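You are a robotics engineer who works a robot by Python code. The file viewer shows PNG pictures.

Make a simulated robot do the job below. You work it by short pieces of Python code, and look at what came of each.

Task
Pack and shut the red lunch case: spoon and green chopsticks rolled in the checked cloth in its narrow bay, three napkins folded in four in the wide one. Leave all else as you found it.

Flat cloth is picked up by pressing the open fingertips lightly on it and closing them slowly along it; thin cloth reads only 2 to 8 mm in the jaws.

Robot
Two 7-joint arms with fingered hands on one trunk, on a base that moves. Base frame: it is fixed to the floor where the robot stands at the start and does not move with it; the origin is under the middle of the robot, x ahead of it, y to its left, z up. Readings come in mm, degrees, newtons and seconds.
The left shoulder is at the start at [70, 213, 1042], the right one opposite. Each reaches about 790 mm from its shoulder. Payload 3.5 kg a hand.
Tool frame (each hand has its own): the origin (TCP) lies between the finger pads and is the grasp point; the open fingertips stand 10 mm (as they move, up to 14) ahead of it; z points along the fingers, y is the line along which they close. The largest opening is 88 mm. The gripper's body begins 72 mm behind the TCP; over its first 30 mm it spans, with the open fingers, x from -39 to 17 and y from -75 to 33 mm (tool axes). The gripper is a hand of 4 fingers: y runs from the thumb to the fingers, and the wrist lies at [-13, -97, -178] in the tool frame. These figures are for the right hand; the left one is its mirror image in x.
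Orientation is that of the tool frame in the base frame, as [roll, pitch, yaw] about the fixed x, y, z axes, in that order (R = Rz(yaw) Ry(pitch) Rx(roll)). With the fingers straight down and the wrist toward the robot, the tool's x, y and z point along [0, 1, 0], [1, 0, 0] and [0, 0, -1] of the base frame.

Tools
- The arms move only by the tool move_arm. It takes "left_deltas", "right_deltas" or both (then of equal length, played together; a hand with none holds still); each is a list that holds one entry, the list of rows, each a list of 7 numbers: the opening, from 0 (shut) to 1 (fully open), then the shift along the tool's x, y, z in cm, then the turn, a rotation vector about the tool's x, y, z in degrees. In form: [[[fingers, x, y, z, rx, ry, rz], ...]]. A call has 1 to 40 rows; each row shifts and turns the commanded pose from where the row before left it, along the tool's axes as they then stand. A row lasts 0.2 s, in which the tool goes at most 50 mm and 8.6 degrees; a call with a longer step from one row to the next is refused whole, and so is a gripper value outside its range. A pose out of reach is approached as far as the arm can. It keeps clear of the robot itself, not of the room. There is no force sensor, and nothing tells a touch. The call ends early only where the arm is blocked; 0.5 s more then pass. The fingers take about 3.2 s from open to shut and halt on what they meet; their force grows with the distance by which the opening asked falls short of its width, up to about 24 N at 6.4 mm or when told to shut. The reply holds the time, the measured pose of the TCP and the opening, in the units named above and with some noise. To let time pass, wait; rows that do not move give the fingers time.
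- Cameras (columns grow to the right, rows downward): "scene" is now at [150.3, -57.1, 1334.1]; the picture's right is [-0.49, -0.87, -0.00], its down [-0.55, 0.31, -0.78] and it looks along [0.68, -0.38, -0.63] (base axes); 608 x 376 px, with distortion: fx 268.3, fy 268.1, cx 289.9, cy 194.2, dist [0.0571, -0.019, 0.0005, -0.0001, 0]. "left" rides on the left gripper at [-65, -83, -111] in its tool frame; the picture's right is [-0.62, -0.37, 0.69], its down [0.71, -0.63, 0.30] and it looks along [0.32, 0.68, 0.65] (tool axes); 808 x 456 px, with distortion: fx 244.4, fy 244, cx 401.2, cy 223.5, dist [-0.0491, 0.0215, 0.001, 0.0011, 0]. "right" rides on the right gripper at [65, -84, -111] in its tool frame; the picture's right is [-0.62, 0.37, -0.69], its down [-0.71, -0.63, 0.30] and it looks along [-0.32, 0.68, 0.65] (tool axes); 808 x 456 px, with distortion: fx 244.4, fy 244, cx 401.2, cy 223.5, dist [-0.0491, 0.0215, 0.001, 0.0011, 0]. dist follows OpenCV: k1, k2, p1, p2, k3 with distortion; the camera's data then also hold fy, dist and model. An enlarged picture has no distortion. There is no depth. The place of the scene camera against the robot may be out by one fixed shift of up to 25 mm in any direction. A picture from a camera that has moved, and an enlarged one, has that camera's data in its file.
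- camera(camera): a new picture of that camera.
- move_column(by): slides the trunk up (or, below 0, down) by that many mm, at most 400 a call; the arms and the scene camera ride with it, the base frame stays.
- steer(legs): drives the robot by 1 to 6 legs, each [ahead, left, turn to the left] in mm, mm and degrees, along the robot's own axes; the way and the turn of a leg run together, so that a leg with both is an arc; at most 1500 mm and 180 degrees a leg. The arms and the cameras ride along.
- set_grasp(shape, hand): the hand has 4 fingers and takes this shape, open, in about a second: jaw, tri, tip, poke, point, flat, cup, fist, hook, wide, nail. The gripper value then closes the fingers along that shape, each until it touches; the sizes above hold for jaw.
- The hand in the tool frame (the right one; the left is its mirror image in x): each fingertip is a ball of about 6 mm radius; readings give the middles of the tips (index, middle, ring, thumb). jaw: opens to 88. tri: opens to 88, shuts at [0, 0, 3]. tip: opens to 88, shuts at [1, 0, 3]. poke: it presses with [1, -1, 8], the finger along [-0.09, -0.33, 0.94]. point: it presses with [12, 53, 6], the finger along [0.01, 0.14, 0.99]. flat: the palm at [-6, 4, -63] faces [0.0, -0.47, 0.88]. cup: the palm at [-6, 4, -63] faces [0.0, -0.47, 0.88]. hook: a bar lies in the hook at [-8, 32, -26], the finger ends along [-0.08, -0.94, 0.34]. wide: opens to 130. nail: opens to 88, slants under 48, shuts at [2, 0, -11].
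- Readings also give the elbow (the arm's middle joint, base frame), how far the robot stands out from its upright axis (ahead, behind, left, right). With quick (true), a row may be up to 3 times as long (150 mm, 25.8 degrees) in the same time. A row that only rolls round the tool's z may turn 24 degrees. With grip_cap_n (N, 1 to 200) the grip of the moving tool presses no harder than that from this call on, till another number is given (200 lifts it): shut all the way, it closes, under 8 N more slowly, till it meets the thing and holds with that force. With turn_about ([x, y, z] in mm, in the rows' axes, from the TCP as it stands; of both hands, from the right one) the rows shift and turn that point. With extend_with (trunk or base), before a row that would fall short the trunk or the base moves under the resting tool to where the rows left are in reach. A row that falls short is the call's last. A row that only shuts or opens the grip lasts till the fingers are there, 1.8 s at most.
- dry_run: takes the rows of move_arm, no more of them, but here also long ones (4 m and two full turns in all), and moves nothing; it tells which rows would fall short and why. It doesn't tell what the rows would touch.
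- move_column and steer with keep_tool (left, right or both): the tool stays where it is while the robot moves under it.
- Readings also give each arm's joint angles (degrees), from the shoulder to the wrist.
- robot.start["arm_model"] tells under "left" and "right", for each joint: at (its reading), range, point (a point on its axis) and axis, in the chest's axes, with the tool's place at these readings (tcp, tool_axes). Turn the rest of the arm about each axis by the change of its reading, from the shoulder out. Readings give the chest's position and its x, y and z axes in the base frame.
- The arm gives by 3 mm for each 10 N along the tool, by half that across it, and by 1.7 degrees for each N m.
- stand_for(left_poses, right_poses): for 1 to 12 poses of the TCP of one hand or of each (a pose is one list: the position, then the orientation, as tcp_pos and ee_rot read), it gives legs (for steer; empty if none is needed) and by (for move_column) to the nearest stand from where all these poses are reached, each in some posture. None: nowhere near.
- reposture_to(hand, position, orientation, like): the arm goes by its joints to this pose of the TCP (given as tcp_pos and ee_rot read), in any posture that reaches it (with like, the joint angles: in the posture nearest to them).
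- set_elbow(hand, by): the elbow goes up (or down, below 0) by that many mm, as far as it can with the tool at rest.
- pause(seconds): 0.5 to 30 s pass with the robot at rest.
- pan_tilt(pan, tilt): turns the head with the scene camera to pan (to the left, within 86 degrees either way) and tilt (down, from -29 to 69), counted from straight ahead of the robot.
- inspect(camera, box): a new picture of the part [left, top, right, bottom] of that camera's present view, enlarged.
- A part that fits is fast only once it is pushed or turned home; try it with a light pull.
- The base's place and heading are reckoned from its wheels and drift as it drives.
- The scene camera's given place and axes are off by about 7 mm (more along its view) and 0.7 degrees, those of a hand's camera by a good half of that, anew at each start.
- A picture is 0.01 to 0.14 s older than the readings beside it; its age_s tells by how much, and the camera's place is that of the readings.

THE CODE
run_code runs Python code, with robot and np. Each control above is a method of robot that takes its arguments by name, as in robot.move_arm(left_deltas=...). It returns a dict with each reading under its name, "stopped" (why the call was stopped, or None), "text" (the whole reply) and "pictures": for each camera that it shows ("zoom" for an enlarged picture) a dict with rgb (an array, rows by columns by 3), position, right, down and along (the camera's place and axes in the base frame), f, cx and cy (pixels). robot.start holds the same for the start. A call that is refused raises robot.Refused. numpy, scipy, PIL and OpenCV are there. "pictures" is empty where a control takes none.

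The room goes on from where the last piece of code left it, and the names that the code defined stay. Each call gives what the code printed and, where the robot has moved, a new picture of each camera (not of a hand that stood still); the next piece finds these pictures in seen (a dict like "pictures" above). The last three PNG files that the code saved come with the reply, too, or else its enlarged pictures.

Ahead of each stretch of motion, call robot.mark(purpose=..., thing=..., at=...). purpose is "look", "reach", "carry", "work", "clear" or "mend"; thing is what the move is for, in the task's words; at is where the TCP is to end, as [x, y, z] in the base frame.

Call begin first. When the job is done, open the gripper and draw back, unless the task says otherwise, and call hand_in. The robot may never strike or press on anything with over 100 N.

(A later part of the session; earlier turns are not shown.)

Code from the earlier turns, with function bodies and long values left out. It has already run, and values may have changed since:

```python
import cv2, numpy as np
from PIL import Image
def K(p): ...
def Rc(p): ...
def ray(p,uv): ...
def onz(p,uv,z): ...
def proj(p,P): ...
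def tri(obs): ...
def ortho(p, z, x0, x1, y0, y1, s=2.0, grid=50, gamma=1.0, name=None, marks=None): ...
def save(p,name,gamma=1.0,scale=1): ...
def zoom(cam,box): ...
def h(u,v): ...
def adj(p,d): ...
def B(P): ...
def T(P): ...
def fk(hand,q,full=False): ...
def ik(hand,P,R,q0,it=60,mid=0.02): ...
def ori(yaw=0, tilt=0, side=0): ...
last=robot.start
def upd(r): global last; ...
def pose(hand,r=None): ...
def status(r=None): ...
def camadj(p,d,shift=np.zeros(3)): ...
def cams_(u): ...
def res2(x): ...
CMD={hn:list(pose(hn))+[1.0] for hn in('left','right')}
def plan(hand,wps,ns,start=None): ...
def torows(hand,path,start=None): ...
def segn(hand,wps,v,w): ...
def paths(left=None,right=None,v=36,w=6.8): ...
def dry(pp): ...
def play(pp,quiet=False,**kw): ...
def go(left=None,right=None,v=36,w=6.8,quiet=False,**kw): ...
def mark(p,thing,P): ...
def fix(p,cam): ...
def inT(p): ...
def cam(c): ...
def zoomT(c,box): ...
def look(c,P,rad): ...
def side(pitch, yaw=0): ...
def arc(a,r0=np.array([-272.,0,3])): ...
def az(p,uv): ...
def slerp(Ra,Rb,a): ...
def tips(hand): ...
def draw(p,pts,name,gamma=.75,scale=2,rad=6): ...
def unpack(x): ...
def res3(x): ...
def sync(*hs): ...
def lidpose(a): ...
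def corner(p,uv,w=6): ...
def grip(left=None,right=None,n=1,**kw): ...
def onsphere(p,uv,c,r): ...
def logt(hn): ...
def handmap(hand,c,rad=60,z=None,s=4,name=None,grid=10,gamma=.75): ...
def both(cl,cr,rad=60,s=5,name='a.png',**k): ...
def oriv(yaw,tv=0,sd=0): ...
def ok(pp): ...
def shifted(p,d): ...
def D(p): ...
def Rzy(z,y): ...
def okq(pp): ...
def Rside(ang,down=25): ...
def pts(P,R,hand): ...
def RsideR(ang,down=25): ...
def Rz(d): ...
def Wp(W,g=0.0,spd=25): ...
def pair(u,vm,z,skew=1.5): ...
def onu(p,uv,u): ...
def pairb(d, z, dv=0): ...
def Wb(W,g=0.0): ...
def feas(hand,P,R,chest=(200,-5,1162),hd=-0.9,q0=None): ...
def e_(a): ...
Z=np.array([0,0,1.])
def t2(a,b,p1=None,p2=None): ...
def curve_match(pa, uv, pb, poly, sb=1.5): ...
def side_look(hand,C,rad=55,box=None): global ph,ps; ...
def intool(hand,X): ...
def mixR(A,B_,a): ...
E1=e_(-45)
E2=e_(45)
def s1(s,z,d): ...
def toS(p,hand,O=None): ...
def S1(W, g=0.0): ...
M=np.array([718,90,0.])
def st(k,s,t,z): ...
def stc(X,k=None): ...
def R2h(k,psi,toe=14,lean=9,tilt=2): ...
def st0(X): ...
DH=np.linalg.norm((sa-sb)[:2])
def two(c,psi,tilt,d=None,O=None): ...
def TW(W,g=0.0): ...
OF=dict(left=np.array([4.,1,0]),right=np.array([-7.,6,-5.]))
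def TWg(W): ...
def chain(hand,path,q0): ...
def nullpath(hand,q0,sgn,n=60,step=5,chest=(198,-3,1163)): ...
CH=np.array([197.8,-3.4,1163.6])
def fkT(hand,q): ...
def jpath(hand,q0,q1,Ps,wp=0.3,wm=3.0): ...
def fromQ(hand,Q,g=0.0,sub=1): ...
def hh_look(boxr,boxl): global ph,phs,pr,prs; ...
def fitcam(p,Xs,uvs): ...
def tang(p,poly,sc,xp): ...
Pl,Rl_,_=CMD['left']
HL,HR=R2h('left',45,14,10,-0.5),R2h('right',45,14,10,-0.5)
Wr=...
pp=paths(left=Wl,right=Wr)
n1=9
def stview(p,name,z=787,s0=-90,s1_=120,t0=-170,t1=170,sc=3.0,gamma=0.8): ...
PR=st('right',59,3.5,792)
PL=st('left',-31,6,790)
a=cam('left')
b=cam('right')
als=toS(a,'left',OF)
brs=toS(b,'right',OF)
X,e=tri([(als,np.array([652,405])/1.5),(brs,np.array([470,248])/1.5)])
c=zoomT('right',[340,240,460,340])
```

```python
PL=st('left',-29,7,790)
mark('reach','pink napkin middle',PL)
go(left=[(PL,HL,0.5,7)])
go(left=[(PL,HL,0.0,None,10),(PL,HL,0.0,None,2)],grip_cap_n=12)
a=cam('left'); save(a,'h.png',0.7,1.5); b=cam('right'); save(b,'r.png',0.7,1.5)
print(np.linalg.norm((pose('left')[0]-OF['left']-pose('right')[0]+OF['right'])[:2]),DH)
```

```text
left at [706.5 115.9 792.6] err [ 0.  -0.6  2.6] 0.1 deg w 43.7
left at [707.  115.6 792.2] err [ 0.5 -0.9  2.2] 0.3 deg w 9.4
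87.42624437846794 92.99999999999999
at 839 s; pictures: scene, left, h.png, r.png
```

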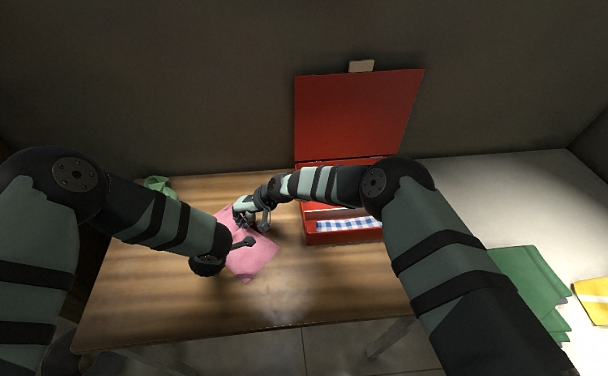

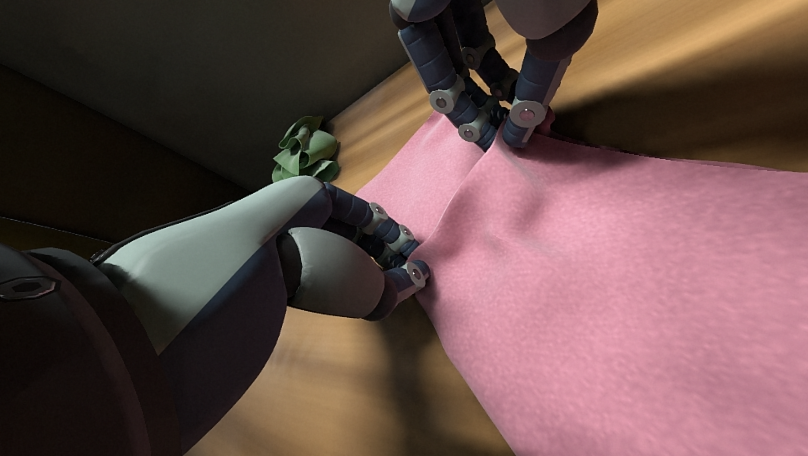

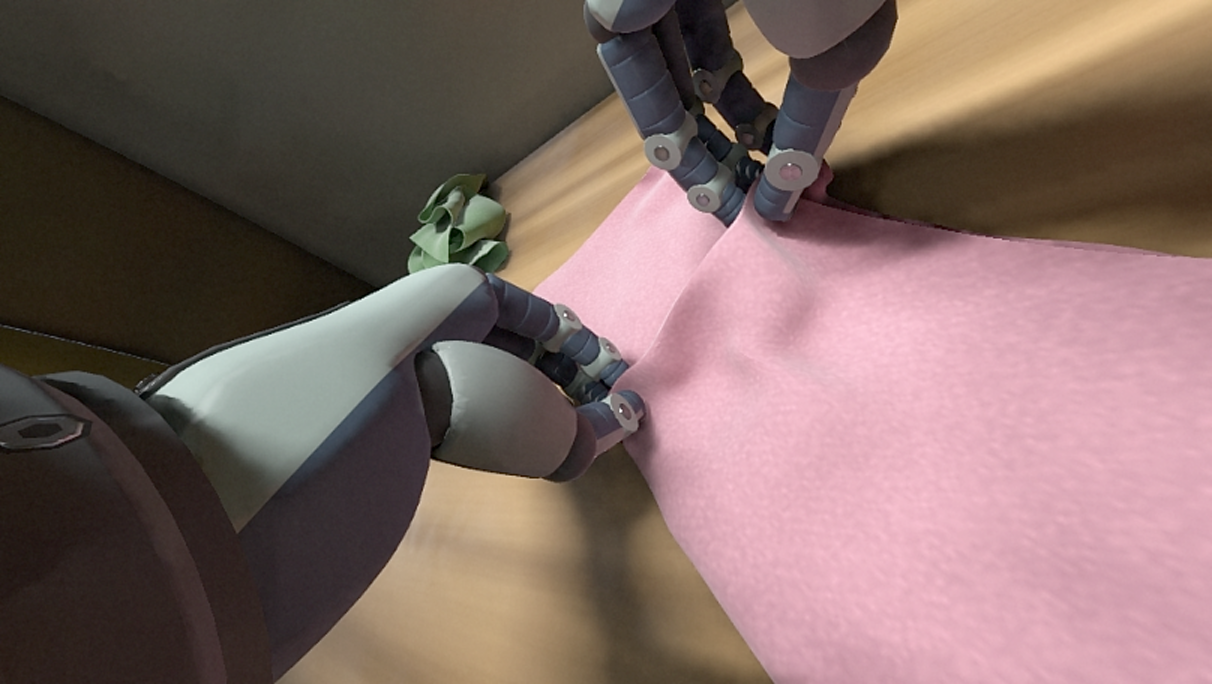

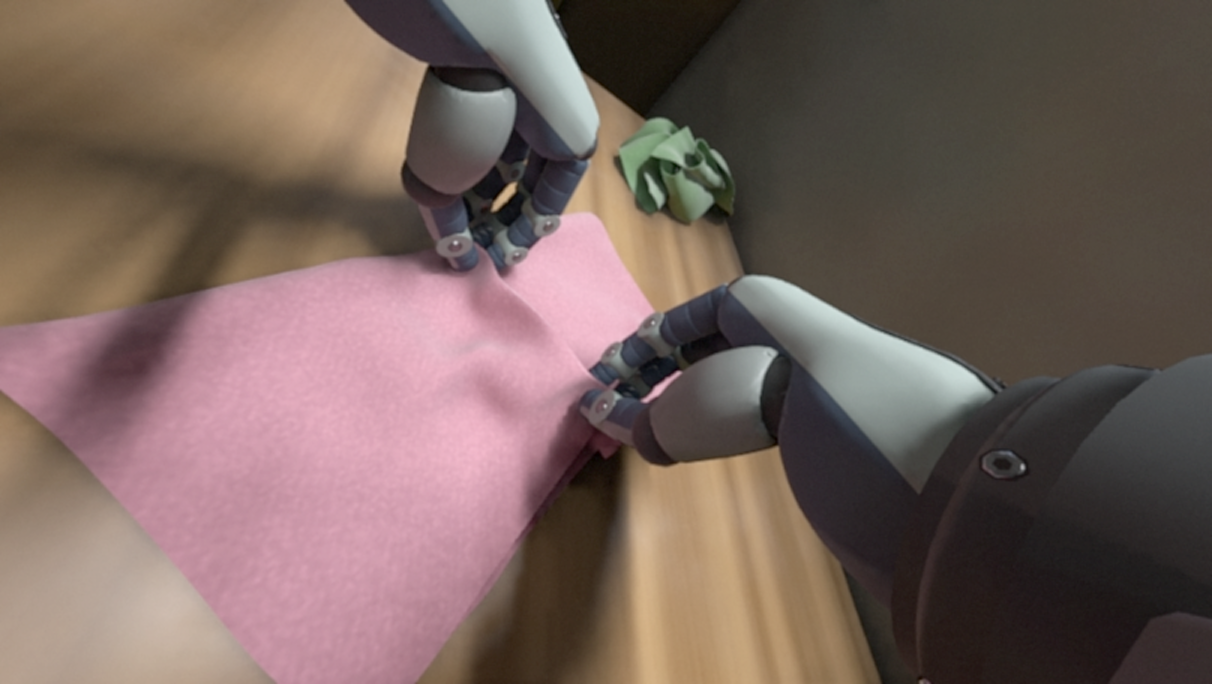

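```python
DH=90.
c0=M+15*E1+5*E2
W=[(c0+825*Z,45,-0.5,12),(c0+950*Z,45,0,18),([745,20,988],15,8,22),([765,-45,995],0,16,22)]
pp=paths(**TW(W))
if ok(pp):
    mark('carry','pink napkin',[765,-45,995]); play(pp); upd(robot.pause(seconds=1))
    a=cam('left'); save(a,'h.png',0.7,1.5); b=cam('right'); save(b,'r.png',0.7,1.5); ps=look('scene',[765,-45,920],110); save(ps,'s.png',0.6,2)
```

```text
left at [768.6   1.1 994.6] err [-0.4  0.1 -0.4] 0.3 deg w 2.0
right at [757.3 -84.3 989.4] err [-0.7 -0.3 -0.6] 0.3 deg w 4.3
at 848 s; pictures: scene, right, left, h.png, r.png, s.png
```

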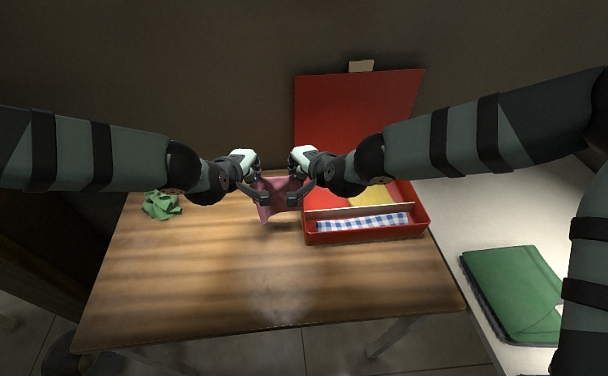

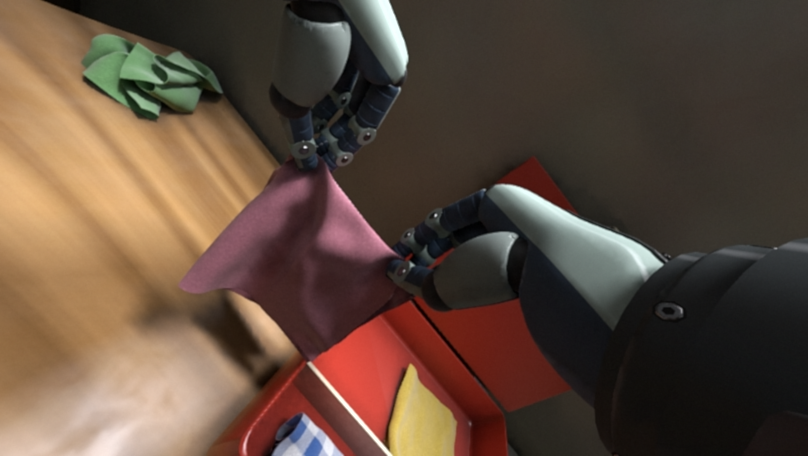

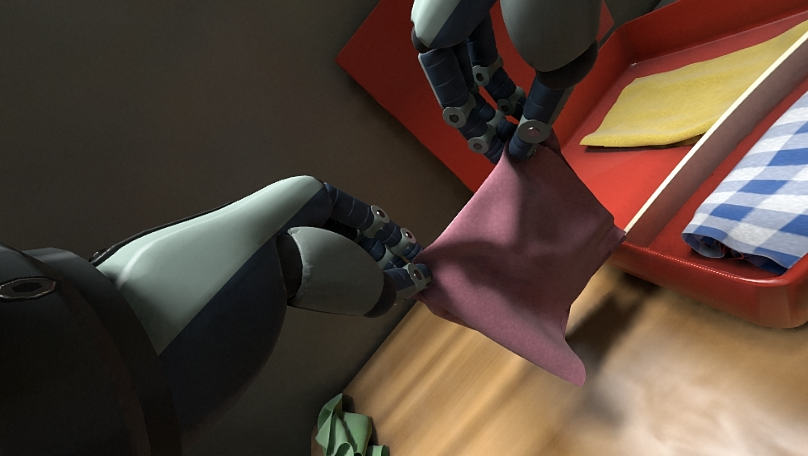

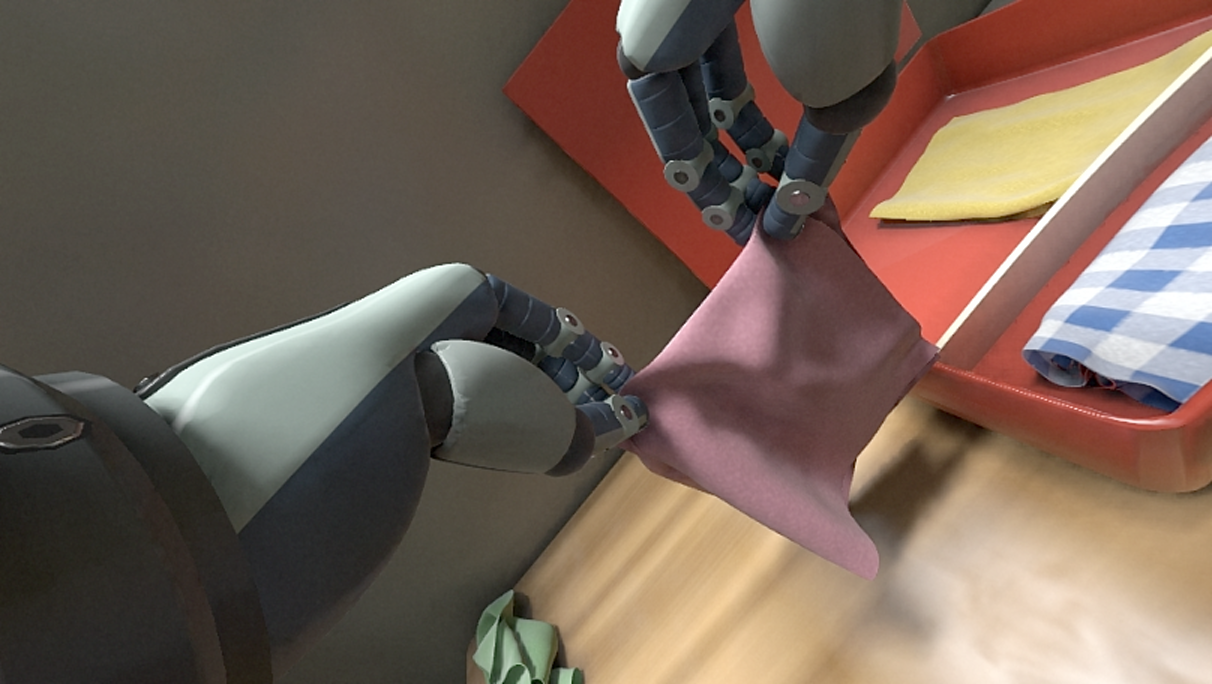

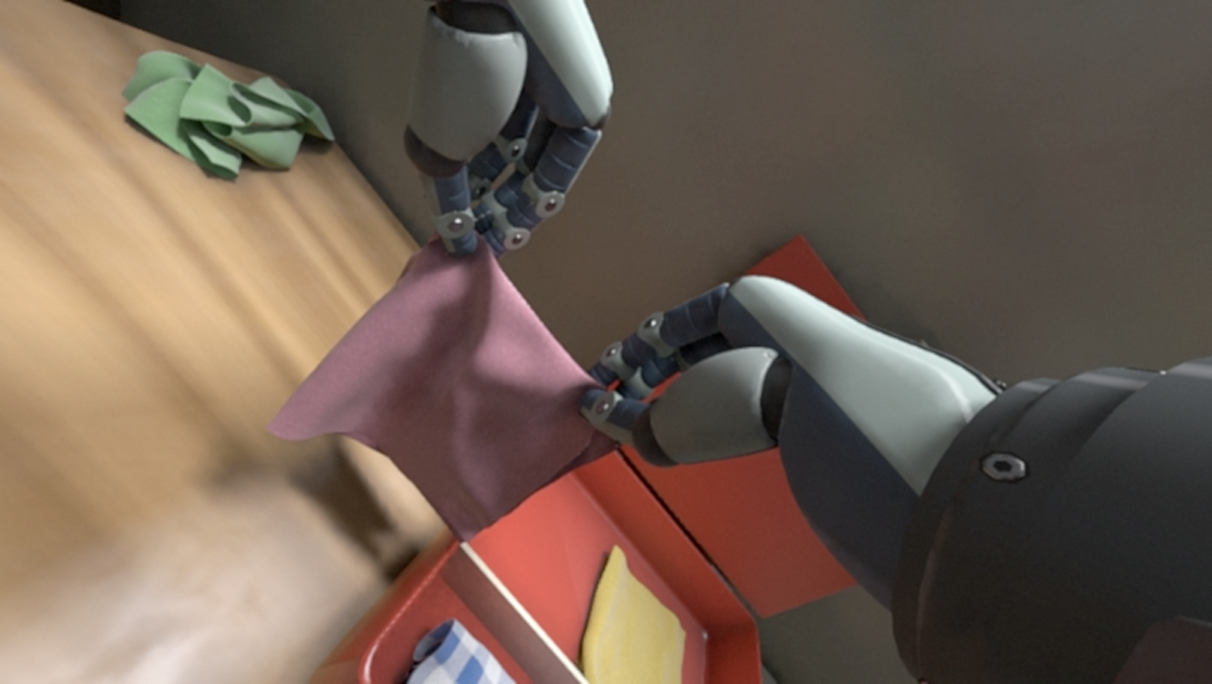

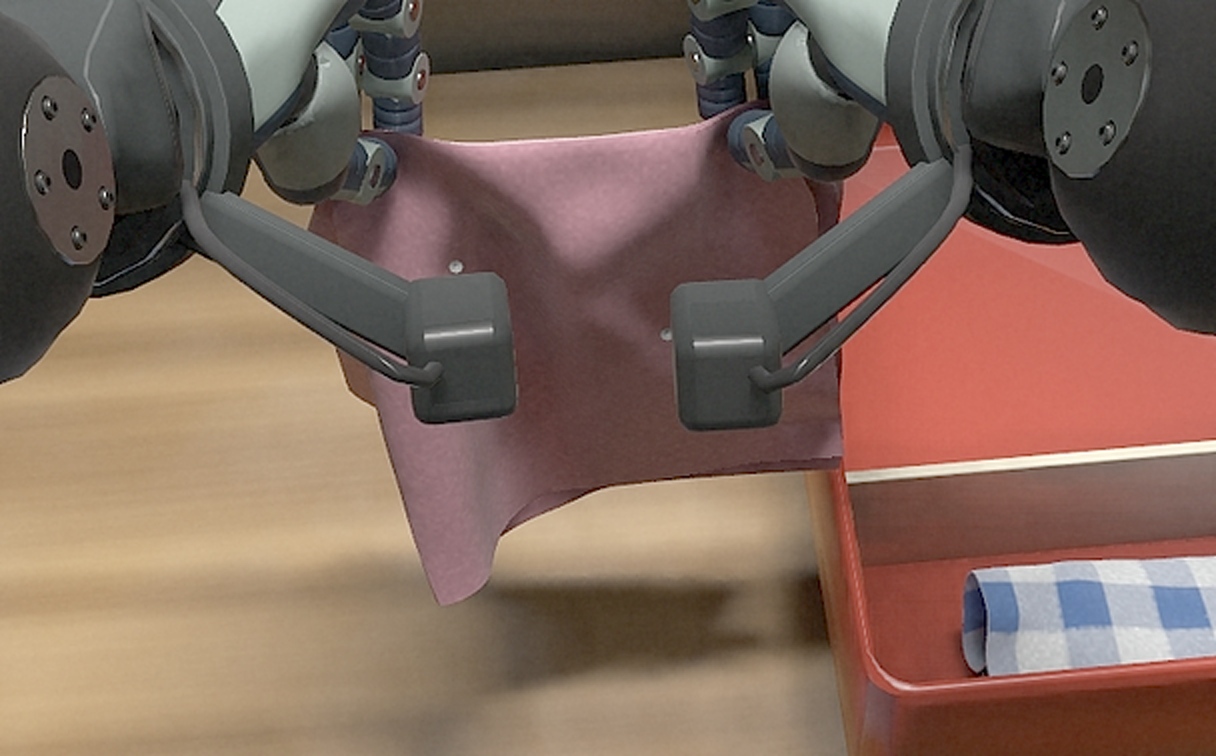

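```python
als=toS(a,'left',OF); brs=toS(b,'right',OF)
print('near-left',tri([(als,np.array([873,580])/1.5),(brs,np.array([271,431])/1.5)]),t2((442,604),(873,580),ps,als))
print('near-right',tri([(als,np.array([939,350])/1.5),(brs,np.array([466,543])/1.5)]),t2((842,458),(939,350),ps,als))
print('far-left',t2((350,390),(652,472),ps,als))
print('mid bottom',t2((600,488),(870,440),ps,als))
print(pose('left')[0]-OF['left'],pose('right')[0]-OF['right'])
c=zoomT('left',[390,230,520,350]); save(c,'h.png',0.5,1.5)
c=zoomT('right',[240,110,380,230]); save(c,'r.png',0.5,1.5)
```

```text
near-left (array([720.4,  -5.7, 865.6]), [1.0, 1.0]) (array([715.6,  -5.4, 877.6]), [0.9, 0.9])
near-right (array([ 749.8, -111.6,  880.6]), [0.0, 0.0]) (array([ 749.5, -111.3,  880. ]), [0.7, 0.7])
far-left (array([ 667.2,   -5.1, 1045.9]), [12.3, 12.3])
mid bottom (array([736.3, -49.7, 898.1]), [4.2, 4.2])
[764.5   0.2 994.6] [764.3 -90.2 994.4]
at 852 s; pictures: h.png, r.png
```

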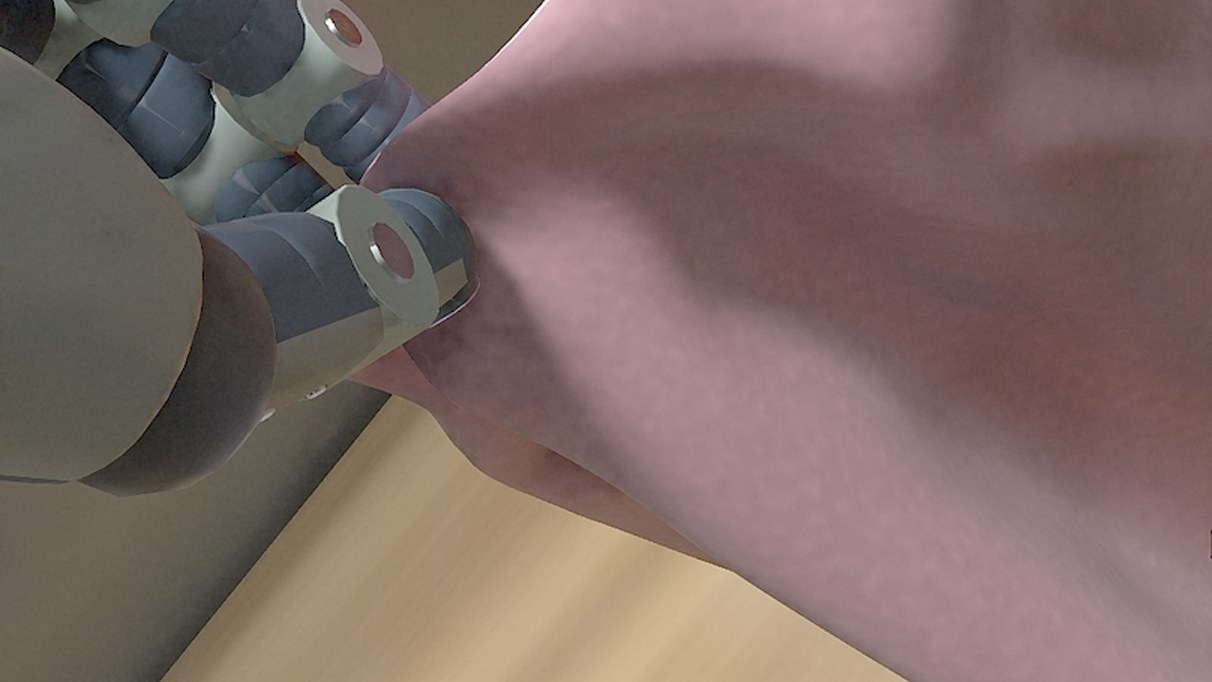

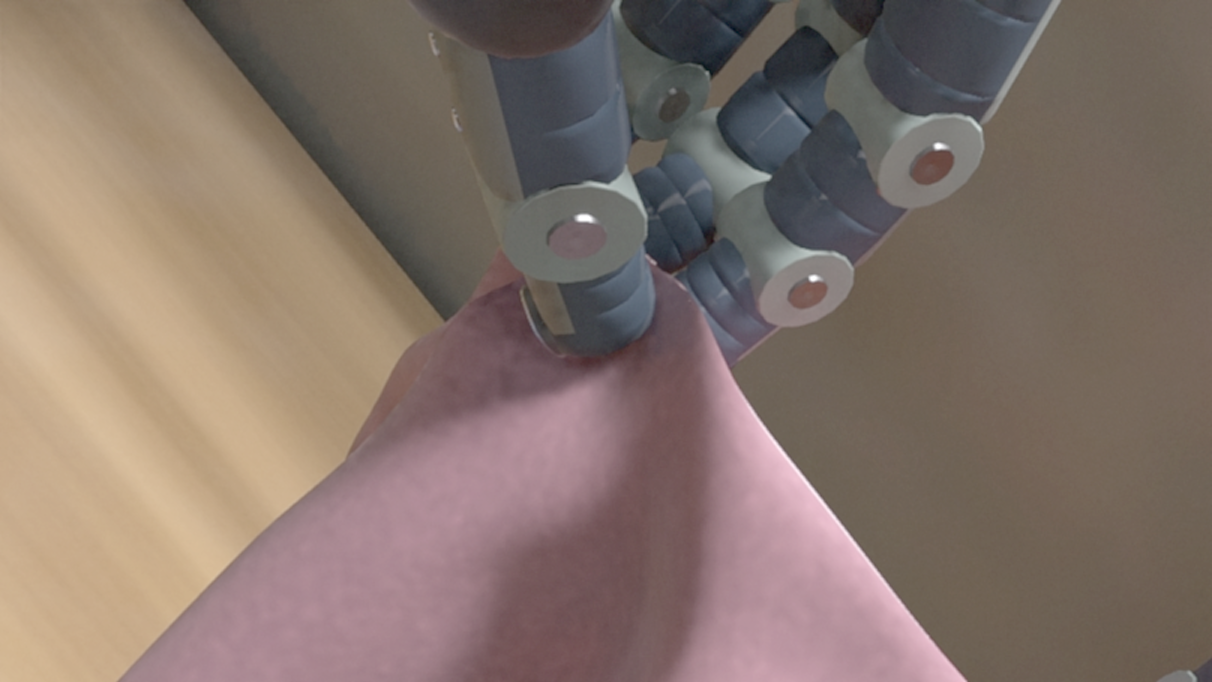

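```python
v_=-210
Wp_=[([830,-150,1000],0,22,24),([885,v_,985],0,28,22),([908,v_,930],0,34,14),([930,v_,914],0,36,10),([919,v_,903],0,34,10),([884,v_,888],0,26,12),([846,v_,852],0,14,12),([812,v_,812],0,-2,12)]
pp=paths(**TW(Wp_)); print(ok(pp))
for w in Wp_[1:]:
    L,R_=two(*w[:3]); print(w[0],feas('left',*L,CH,q0=last['left_joint angles'])[1:],feas('left',*L,CH+[30,-45,0],q0=last['left_joint angles'])[1:],feas('left',*L,CH+[35,-125,0],q0=last['left_joint angles'])[1:])
```

```text
34 rows: left hand would fall short: row 17, 18 (row 17: joint 2 at its end (1 is at the shoulder); short by 9.0 mm and 1.0 degrees; the last pose is in reach with the trunk moved by -200.0 mm; with extend_with the robot looks for a place from which the rows are in rea
False
[885, -210, 985] (0, 0, 12) (0, 0, 24) (0, 0, 35)
[908, -210, 930] (0, 0, 7) (0, 0, 22) (0, 0, 33)
[930, -210, 914] (19, 0, 7) (0, 0, 18) (0, 0, 30)
[919, -210, 903] (21, 1, 0) (0, 0, 19) (0, 0, 31)
[884, -210, 888] (0, 0, 7) (0, 0, 22) (0, 0, 33)
[846, -210, 852] (0, 0, 8) (0, 0, 22) (0, 0, 33)
[812, -210, 812] (58, 5, 0) (0, 0, 18) (0, 0, 30)
at 852 s; pictures: scene
```

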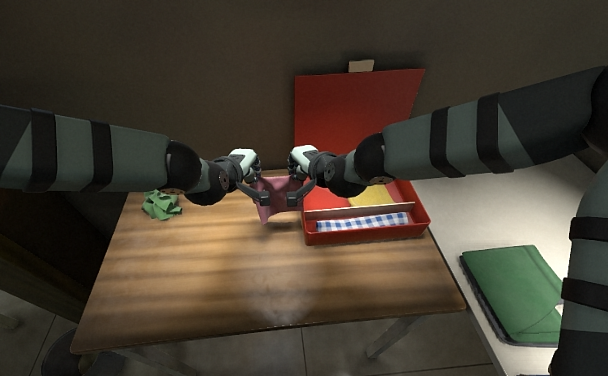

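```python
fold=[('left',st('left',98,113,1068),ori(-45)),('right',st('right',98,-113,1068),ori(8)),('left',st('left',-75,113,900),ori(-45)),('right',st('right',-75,-113,900),ori(12,-3)),('left',st('left',63,114,804),ori(-45,-10)),('right',st('right',55,-113,803),ori(-28,-15)),('left',PL,HL),('right',PR,HR)]
for dd in ([0,0,0],[0,-45,0],[15,-40,0],[15,-55,0],[30,-45,0]):
    print(dd,[feas('left',*two(*w[:3])[0],CH+dd,q0=last['left_joint angles'])[1::2] for w in Wp_[3::2]],[feas(k,P,R,CH+dd)[1::2] for k,P,R in fold])
```

```text
[0, 0, 0] [(19, 7), (0, 7), (58, 0)] [(0, 35), (0, 28), (0, 44), (0, 11), (0, 30), (0, 17), (0, 28), (0, 24)]
[0, -45, 0] [(0, 11), (0, 18), (0, 12)] [(0, 39), (0, 27), (0, 43), (0, 4), (0, 34), (0, 10), (0, 34), (0, 18)]
[15, -40, 0] [(0, 14), (0, 19), (0, 14)] [(0, 41), (0, 26), (0, 41), (0, 3), (0, 36), (0, 11), (0, 32), (0, 21)]
[15, -55, 0] [(0, 18), (0, 22), (0, 17)] [(0, 42), (0, 26), (0, 41), (0, 1), (0, 37), (0, 9), (0, 34), (0, 19)]
[30, -45, 0] [(0, 18), (0, 22), (0, 18)] [(0, 42), (0, 26), (0, 39), (0, 1), (0, 38), (0, 10), (0, 32), (0, 22)]
at 852 s; pictures: none, as the robot has not moved
```

```python
mark('carry','pink napkin',[885,v_,985])
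upd(robot.steer(legs=[[10,-35,0]])); sync(); status()
CMD['left'][2]=CMD['right'][2]=0.0
Wp_=[([835,-160,1000],0,23,24),([885,v_,985],0,28,22),([908,v_,930],0,34,14),([930,v_,914],0,36,10),([919,v_,903],0,34,10),([884,v_,888],0,26,12),([846,v_,852],0,14,12),([812,v_,812],0,-2,12)]
pp=paths(**TW(Wp_))
if ok(pp):
    play(paths(**TW(Wp_[:2]+[([890,v_,962],0,33,14)]))); upd(robot.pause(seconds=0.5))
    a=cam('left'); save(a,'h.png',0.7,1.5); b=cam('right'); save(b,'r.png',0.7,1.5); ps=look('scene',[880,v_,870],110); save(ps,'s.png',0.6,2)
```

```text
left [778.5 -35.1 994.2] z [0.27, -0.17, -0.95] y [0.92, -0.23, 0.31] w 2.0 jaw q [128.0, 12.0, 43.0, 108.0, 27.0, 28.0, -12.0] elb [ 521.  210. 1329.]
right [ 767.1 -120.3  989.1] z [0.27, 0.18, -0.95] y [0.92, 0.24, 0.31] w 4.3 jaw q [131.0, 22.0, 35.0, 114.0, 16.0, 28.0, -24.0] elb [ 495. -350. 1331.]
t 853.9 stopped None chest [ 209.   -39.7 1163.7] base [189.3, -86.4, -15.4]
left at [ 893.4 -163.6  962.7] err [-0.6  0.4  0.7] 0.3 deg w 2.0
right at [ 882.5 -247.8  956.7] err [-0.5  1.2 -0.3] 0.2 deg w 4.3
at 861 s; pictures: scene, right, left, h.png, r.png, s.png
```

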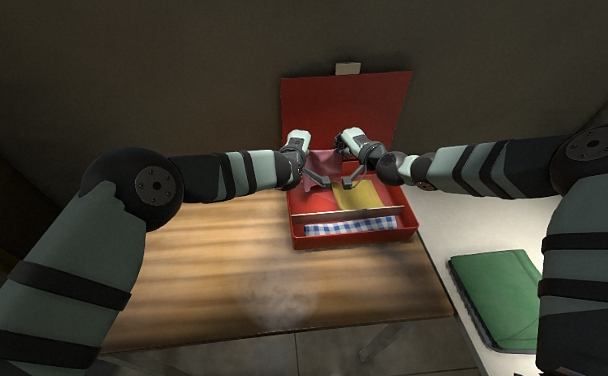

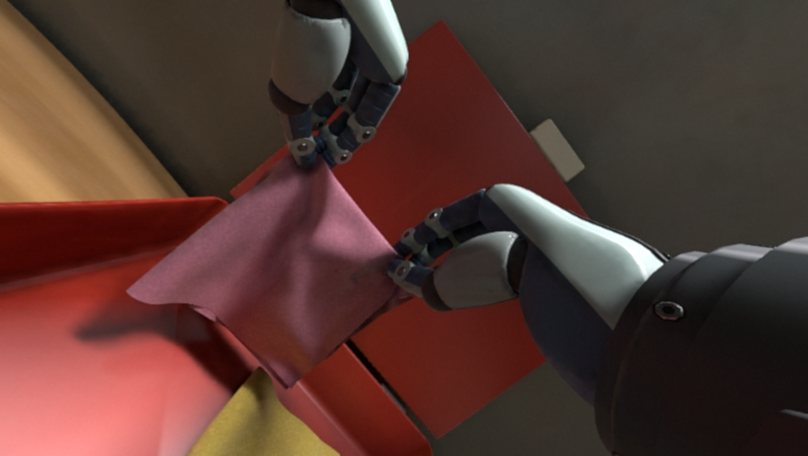

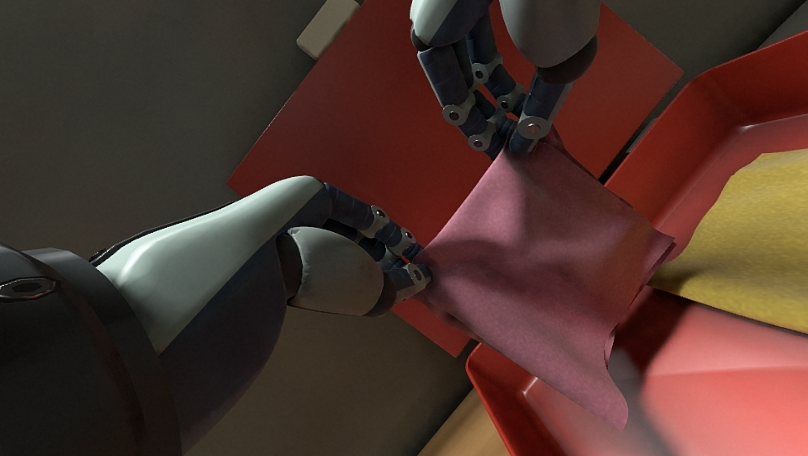

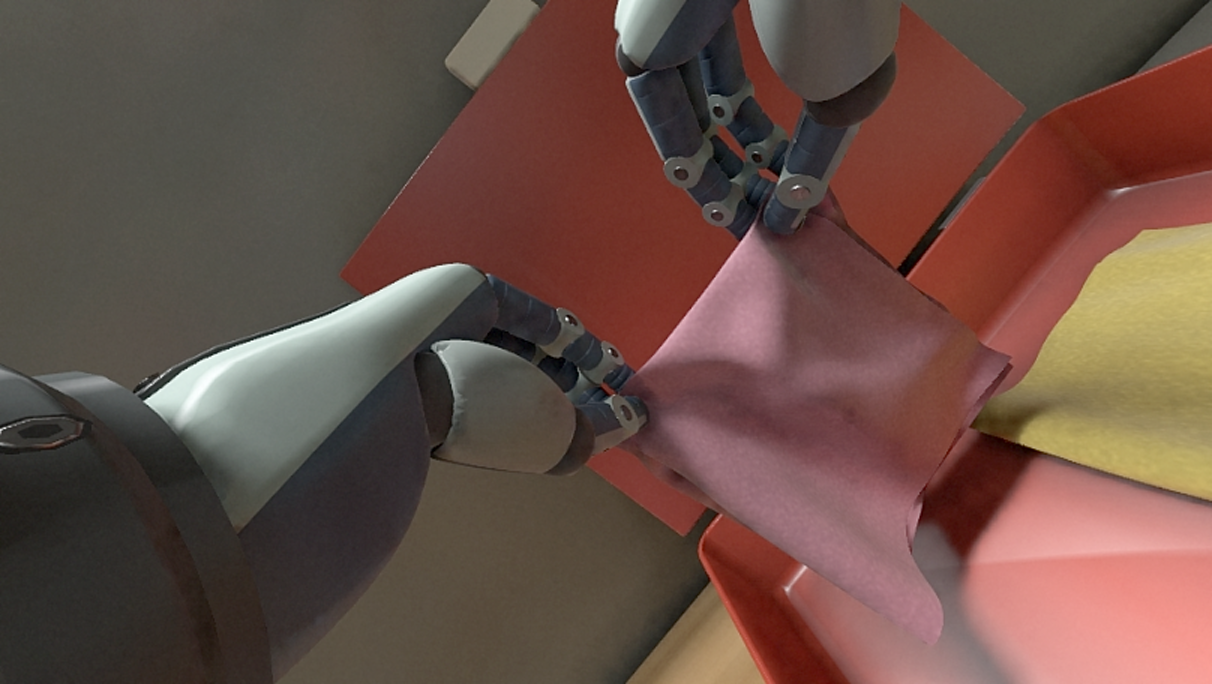

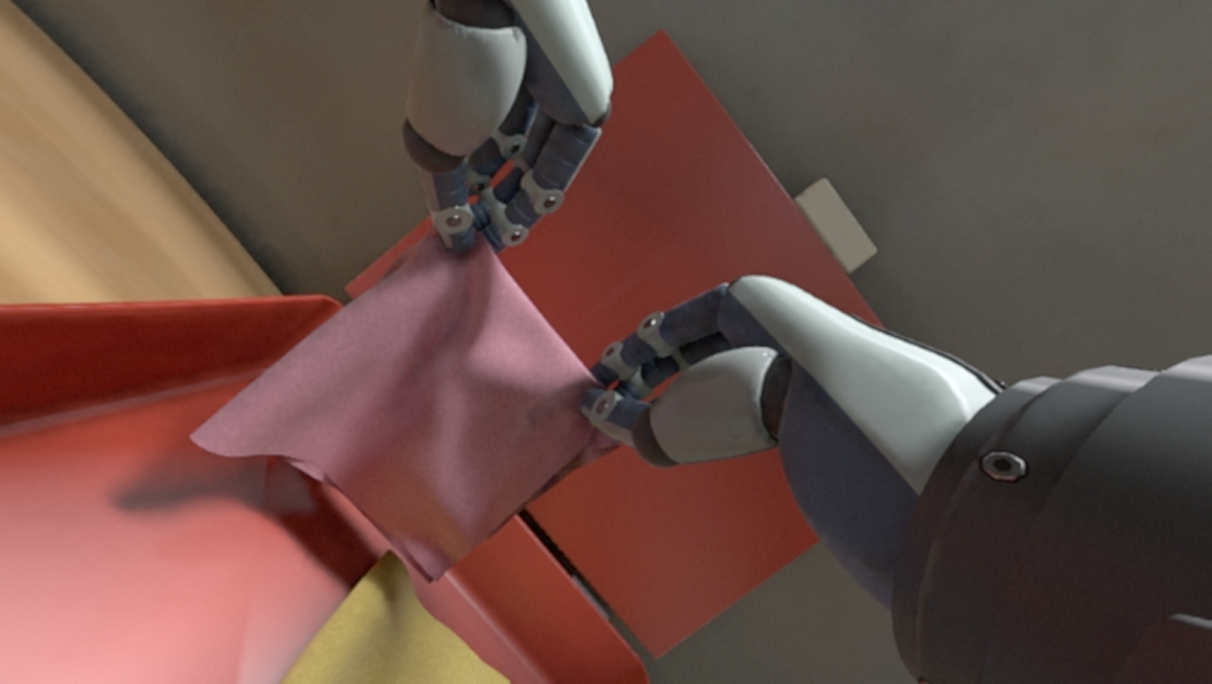

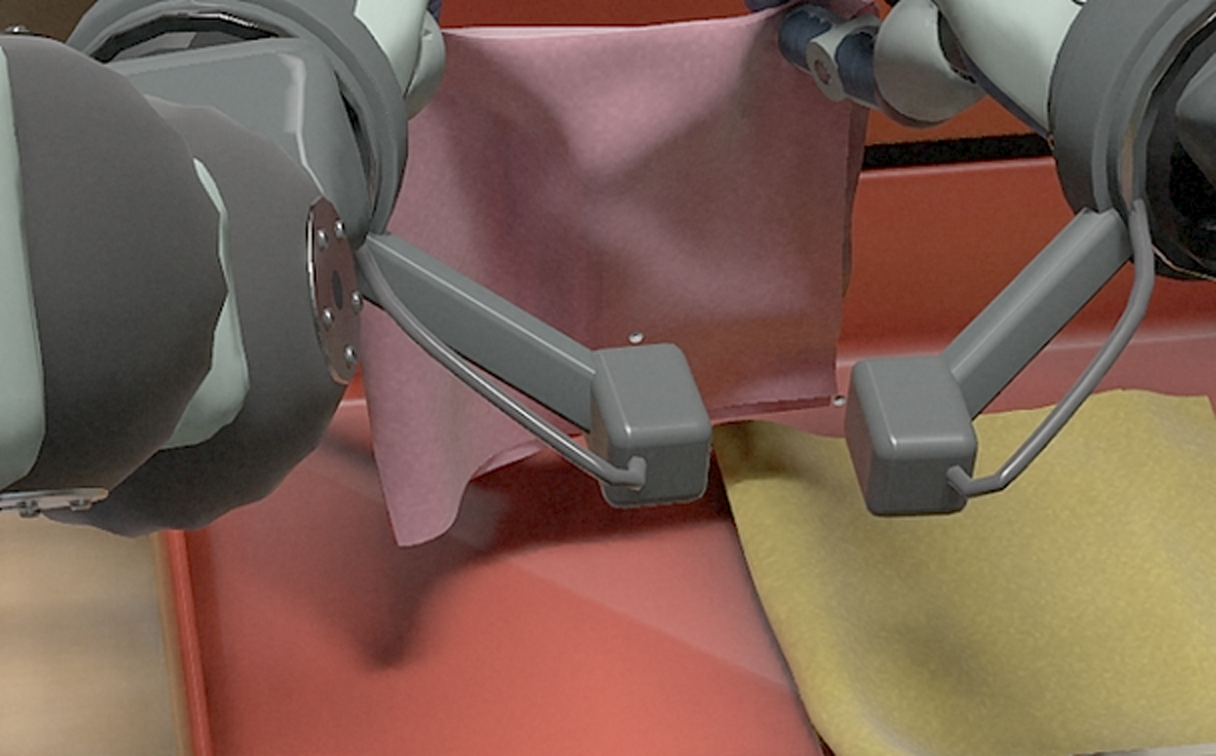

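```python
als=toS(a,'left',OF); brs=toS(b,'right',OF)
print('near-left',tri([(als,np.array([931,645])/1.5),(brs,np.array([191,436])/1.5)]),t2((400,546),(931,645),ps,als))
print('near-right',tri([(als,np.array([1010,360])/1.5),(brs,np.array([432,583])/1.5)]),t2((835,398),(1010,360),ps,als))
print('bay far-left floor corner',onz(als,np.array([795,575])/1.5,789),'rim',onz(als,np.array([712,512])/1.5,852),onz(brs,np.array([330,298])/1.5,852))
print('yellow left edge',onz(ps,h(715,450),795),onz(ps,h(815,740),795),'floor/far wall',onz(ps,h(1100,335),789),'left rim',onz(ps,h(190,600),852))
```

```text
near-left (array([ 843.3, -169.2,  852.5]), [0.4, 0.4]) (array([ 852.7, -167.2,  835.1]), [0.0, 0.0])
near-right (array([ 872.1, -270.4,  857.6]), [0.8, 0.8]) (array([ 881.9, -277.6,  844.4]), [1.3, 1.3])
bay far-left floor corner [ 944.8 -135.1  789. ] rim [ 958.1 -134.2  852. ] [ 946.5 -111.5  852. ]
yellow left edge [ 909.1 -259.1  795. ] [ 814.9 -264.5  795. ] floor/far wall [ 944.  -371.9  789. ] left rim [ 828.  -114.8  852. ]
at 861 s; pictures: none, as the robot has not moved
```

```python
c=zoomT('left',[620,130,808,350]); save(c,'h.png',0.6,1.5)
c2=zoomT('right',[100,260,360,456]); save(c2,'r.png',0.6,1.5)
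c3=look('scene',[855,-320,790],85); save(c3,'s.png',0.7,2)
```

```text
at 866 s; pictures: h.png, r.png, s.png
```

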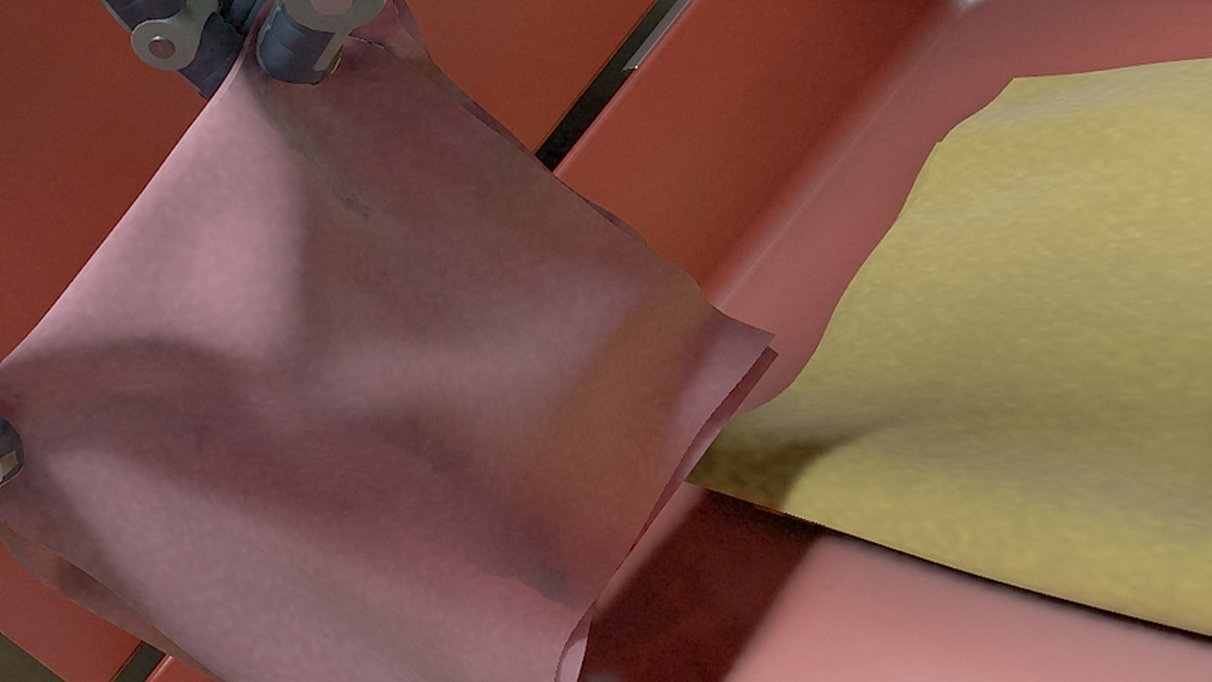

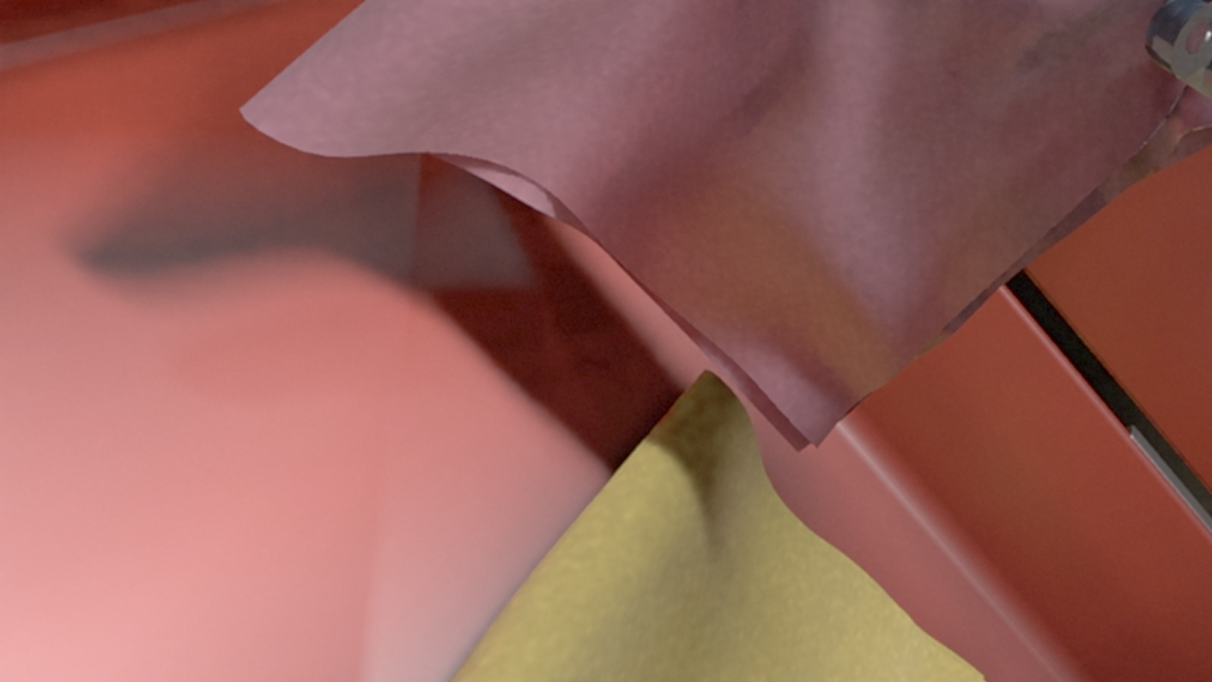

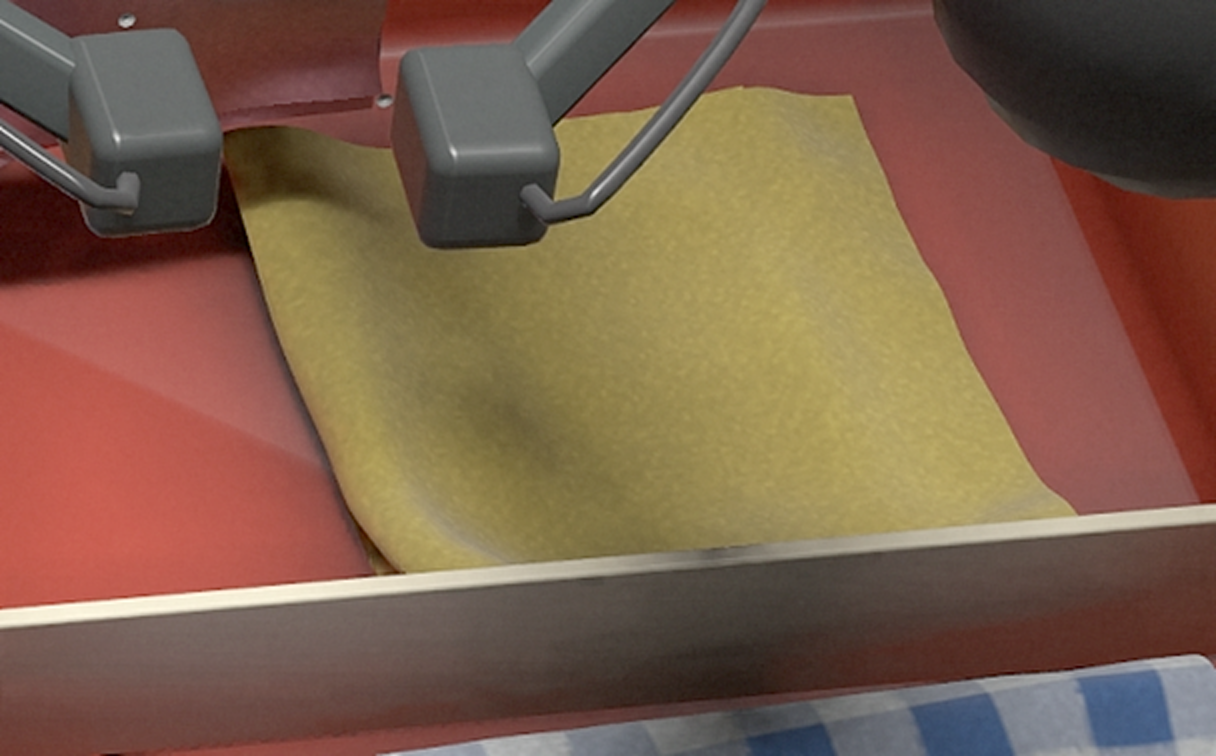

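```python
cs=toS(c,'left',OF); c2s=toS(c2,'right',OF)
print('far-left',t2((223,132),(686,481),c3,cs),t2((223,132),(707,371),c3,c2s))
print('far-right',t2((852,96),(1013,78),c3,cs))
print('notch',t2((742,87),(938,143),c3,cs))
print('cams',als['position'],brs['position'],ps['position'])
for uv in [(250,250),(290,375),(340,490),(400,570)]:
    print(curve_match(c3,h(*uv),toS(a,'left',OF),[(975,428),(1100,467),(1212,502)]))
```

```text
far-left (array([ 902. , -254.8,  813.5]), [0.4, 0.4]) (array([ 891.3, -250.7,  827. ]), [1.0, 1.0])
far-right (array([ 915.2, -391.3,  795.5]), [1.2, 1.2])
notch (array([ 916. , -367.3,  799.8]), [1.0, 1.0])
cams [ 754.9 -185.5 1008.3] [ 740.5 -226.4 1004.1] [ 356.1  -70.9 1440.3]
(array([ 838.7, -242.2,  852.6]), np.float64(0.1))
(array([ 847.1, -257.8,  803.5]), np.float64(7.0))
(array([ 870.1, -282.5,  733.1]), np.float64(57.4))
(array([ 854.2, -292.8,  724.9]), np.float64(256.0))
at 866 s; pictures: none, as the robot has not moved
```

```python
v_=-206
Wa=[([815,v_,978],0,24,24),([752,v_,968],0,16,20),([743,v_,942],0,14,12)]
Wb_=[([790,v_,933],0,14,12),([835,v_,913],0,16,12),([872,v_,880],0,19,12),([898,v_,842],0,22,12),([916,v_,816],0,22,9)]
pp=paths(**TW(Wa+Wb_))
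if ok(pp):
    mark('carry','pink napkin',[916,v_,816]); play(paths(**TW(Wa+Wb_[:2])))
    a=cam('left'); save(a,'h.png',0.7,1.5); b=cam('right'); save(b,'r.png',0.7,1.5); ps=look('scene',[800,v_,860],110); save(ps,'s.png',0.6,2)
```

```text
33 rows: left hand would fall short: row 31, 32, 33 (row 31: joint 2 at its end (1 is at the shoulder); short by 6.0 mm and 0.0 degrees; the last pose is in reach with the trunk moved by -50.0 mm; with extend_with the robot looks for a place from which the rows are in
at 869 s; pictures: scene
```

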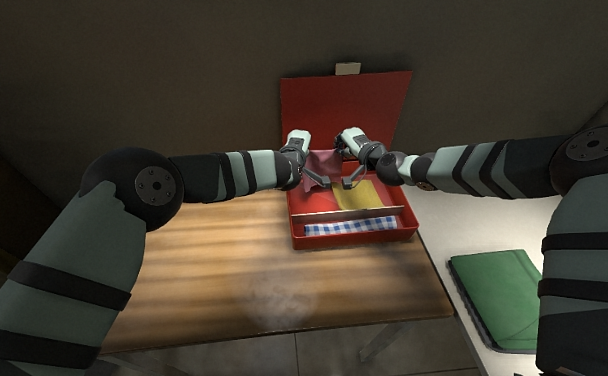

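```python
CH=np.array([209,-39.7,1163.7])
for dz in (-50,-70,-90):
    print(dz,[(feas('left',*two(*w[:3])[0],CH+[0,0,dz],q0=last['left_joint angles'])[1::2],feas('right',*two(*w[:3])[1],CH+[0,0,dz],q0=last['right_joint angles'])[1::2]) for w in [Wa[2],Wb_[2],Wb_[4],([918,v_,808],0,24)]])
```

```text
-50 [((0, 22), (0, 24)), ((0, 19), (0, 57)), ((0, 6), (0, 49)), ((0, 6), (0, 48))]
-70 [((0, 22), (0, 23)), ((0, 19), (0, 55)), ((0, 9), (0, 50)), ((0, 9), (0, 49))]
-90 [((0, 22), (0, 24)), ((0, 19), (0, 53)), ((0, 11), (0, 50)), ((0, 11), (0, 50))]
at 869 s; pictures: none, as the robot has not moved
```

```python
for dd in ([20,-25,0],[25,-45,0],[25,-70,0]):
    print(dd,[(feas('left',*two(*w[:3])[0],CH+dd,q0=last['left_joint angles'])[1::2],feas('right',*two(*w[:3])[1],CH+dd,q0=last['right_joint angles'])[1::2]) for w in [Wa[2],Wb_[2],Wb_[4],([918,v_,808],0,24)]])
```

```text
[20, -25, 0] [((0, 26), (0, 20)), ((0, 24), (0, 54)), ((0, 15), (0, 46)), ((0, 14), (0, 46))]
[25, -45, 0] [((0, 28), (0, 18)), ((0, 28), (0, 53)), ((0, 20), (0, 45)), ((0, 19), (0, 45))]
[25, -70, 0] [((0, 33), (0, 19)), ((0, 31), (0, 50)), ((0, 24), (0, 43)), ((0, 23), (0, 43))]
at 869 s; pictures: none, as the robot has not moved
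```

```python
mark('carry','pink napkin',[916,v_,816])
go(**TW([([800,v_+20,978],0,23,24),([725,v_+35,975],0,16,22)]),quiet=True)
upd(robot.steer(legs=[[20,-35,0]])); sync(); CMD['left'][2]=CMD['right'][2]=0.0; status()
Wa=[([743,v_,942],0,14,12)]
if ok(paths(**TW(Wa+Wb_))):
    play(paths(**TW(Wa+Wb_[:2])))
    a=cam('left'); save(a,'h.png',0.7,1.5); b=cam('right'); save(b,'r.png',0.7,1.5); ps=look('scene',[800,v_,860],110); save(ps,'s.png',0.6,2)
```

```text
left [ 748.1 -160.7  975.3] z [0.27, -0.17, -0.95] y [0.92, -0.24, 0.31] w 2.0 jaw q [124.0, -3.0, 54.0, 106.0, 43.0, 32.0, 4.0] elb [ 550.   97. 1313.]
right [ 737.  -246.1  969.7] z [0.27, 0.18, -0.95] y [0.92, 0.24, 0.31] w 4.3 jaw q [138.0, 38.0, 20.0, 127.0, 3.0, 31.0, -42.0] elb [ 466. -466. 1321.]
t 872.9 stopped None chest [ 227.7  -76.2 1164. ] base [201.5, -126.5, -15.3]
left at [ 838.3 -159.2  913.2] err [-0.7  0.8  0.2] 0.0 deg w 2.0
right at [ 827.3 -244.   908.2] err [-0.7  1.   0.2] 0.3 deg w 4.3
at 876 s; pictures: scene, right, left, h.png, r.png, s.png
```

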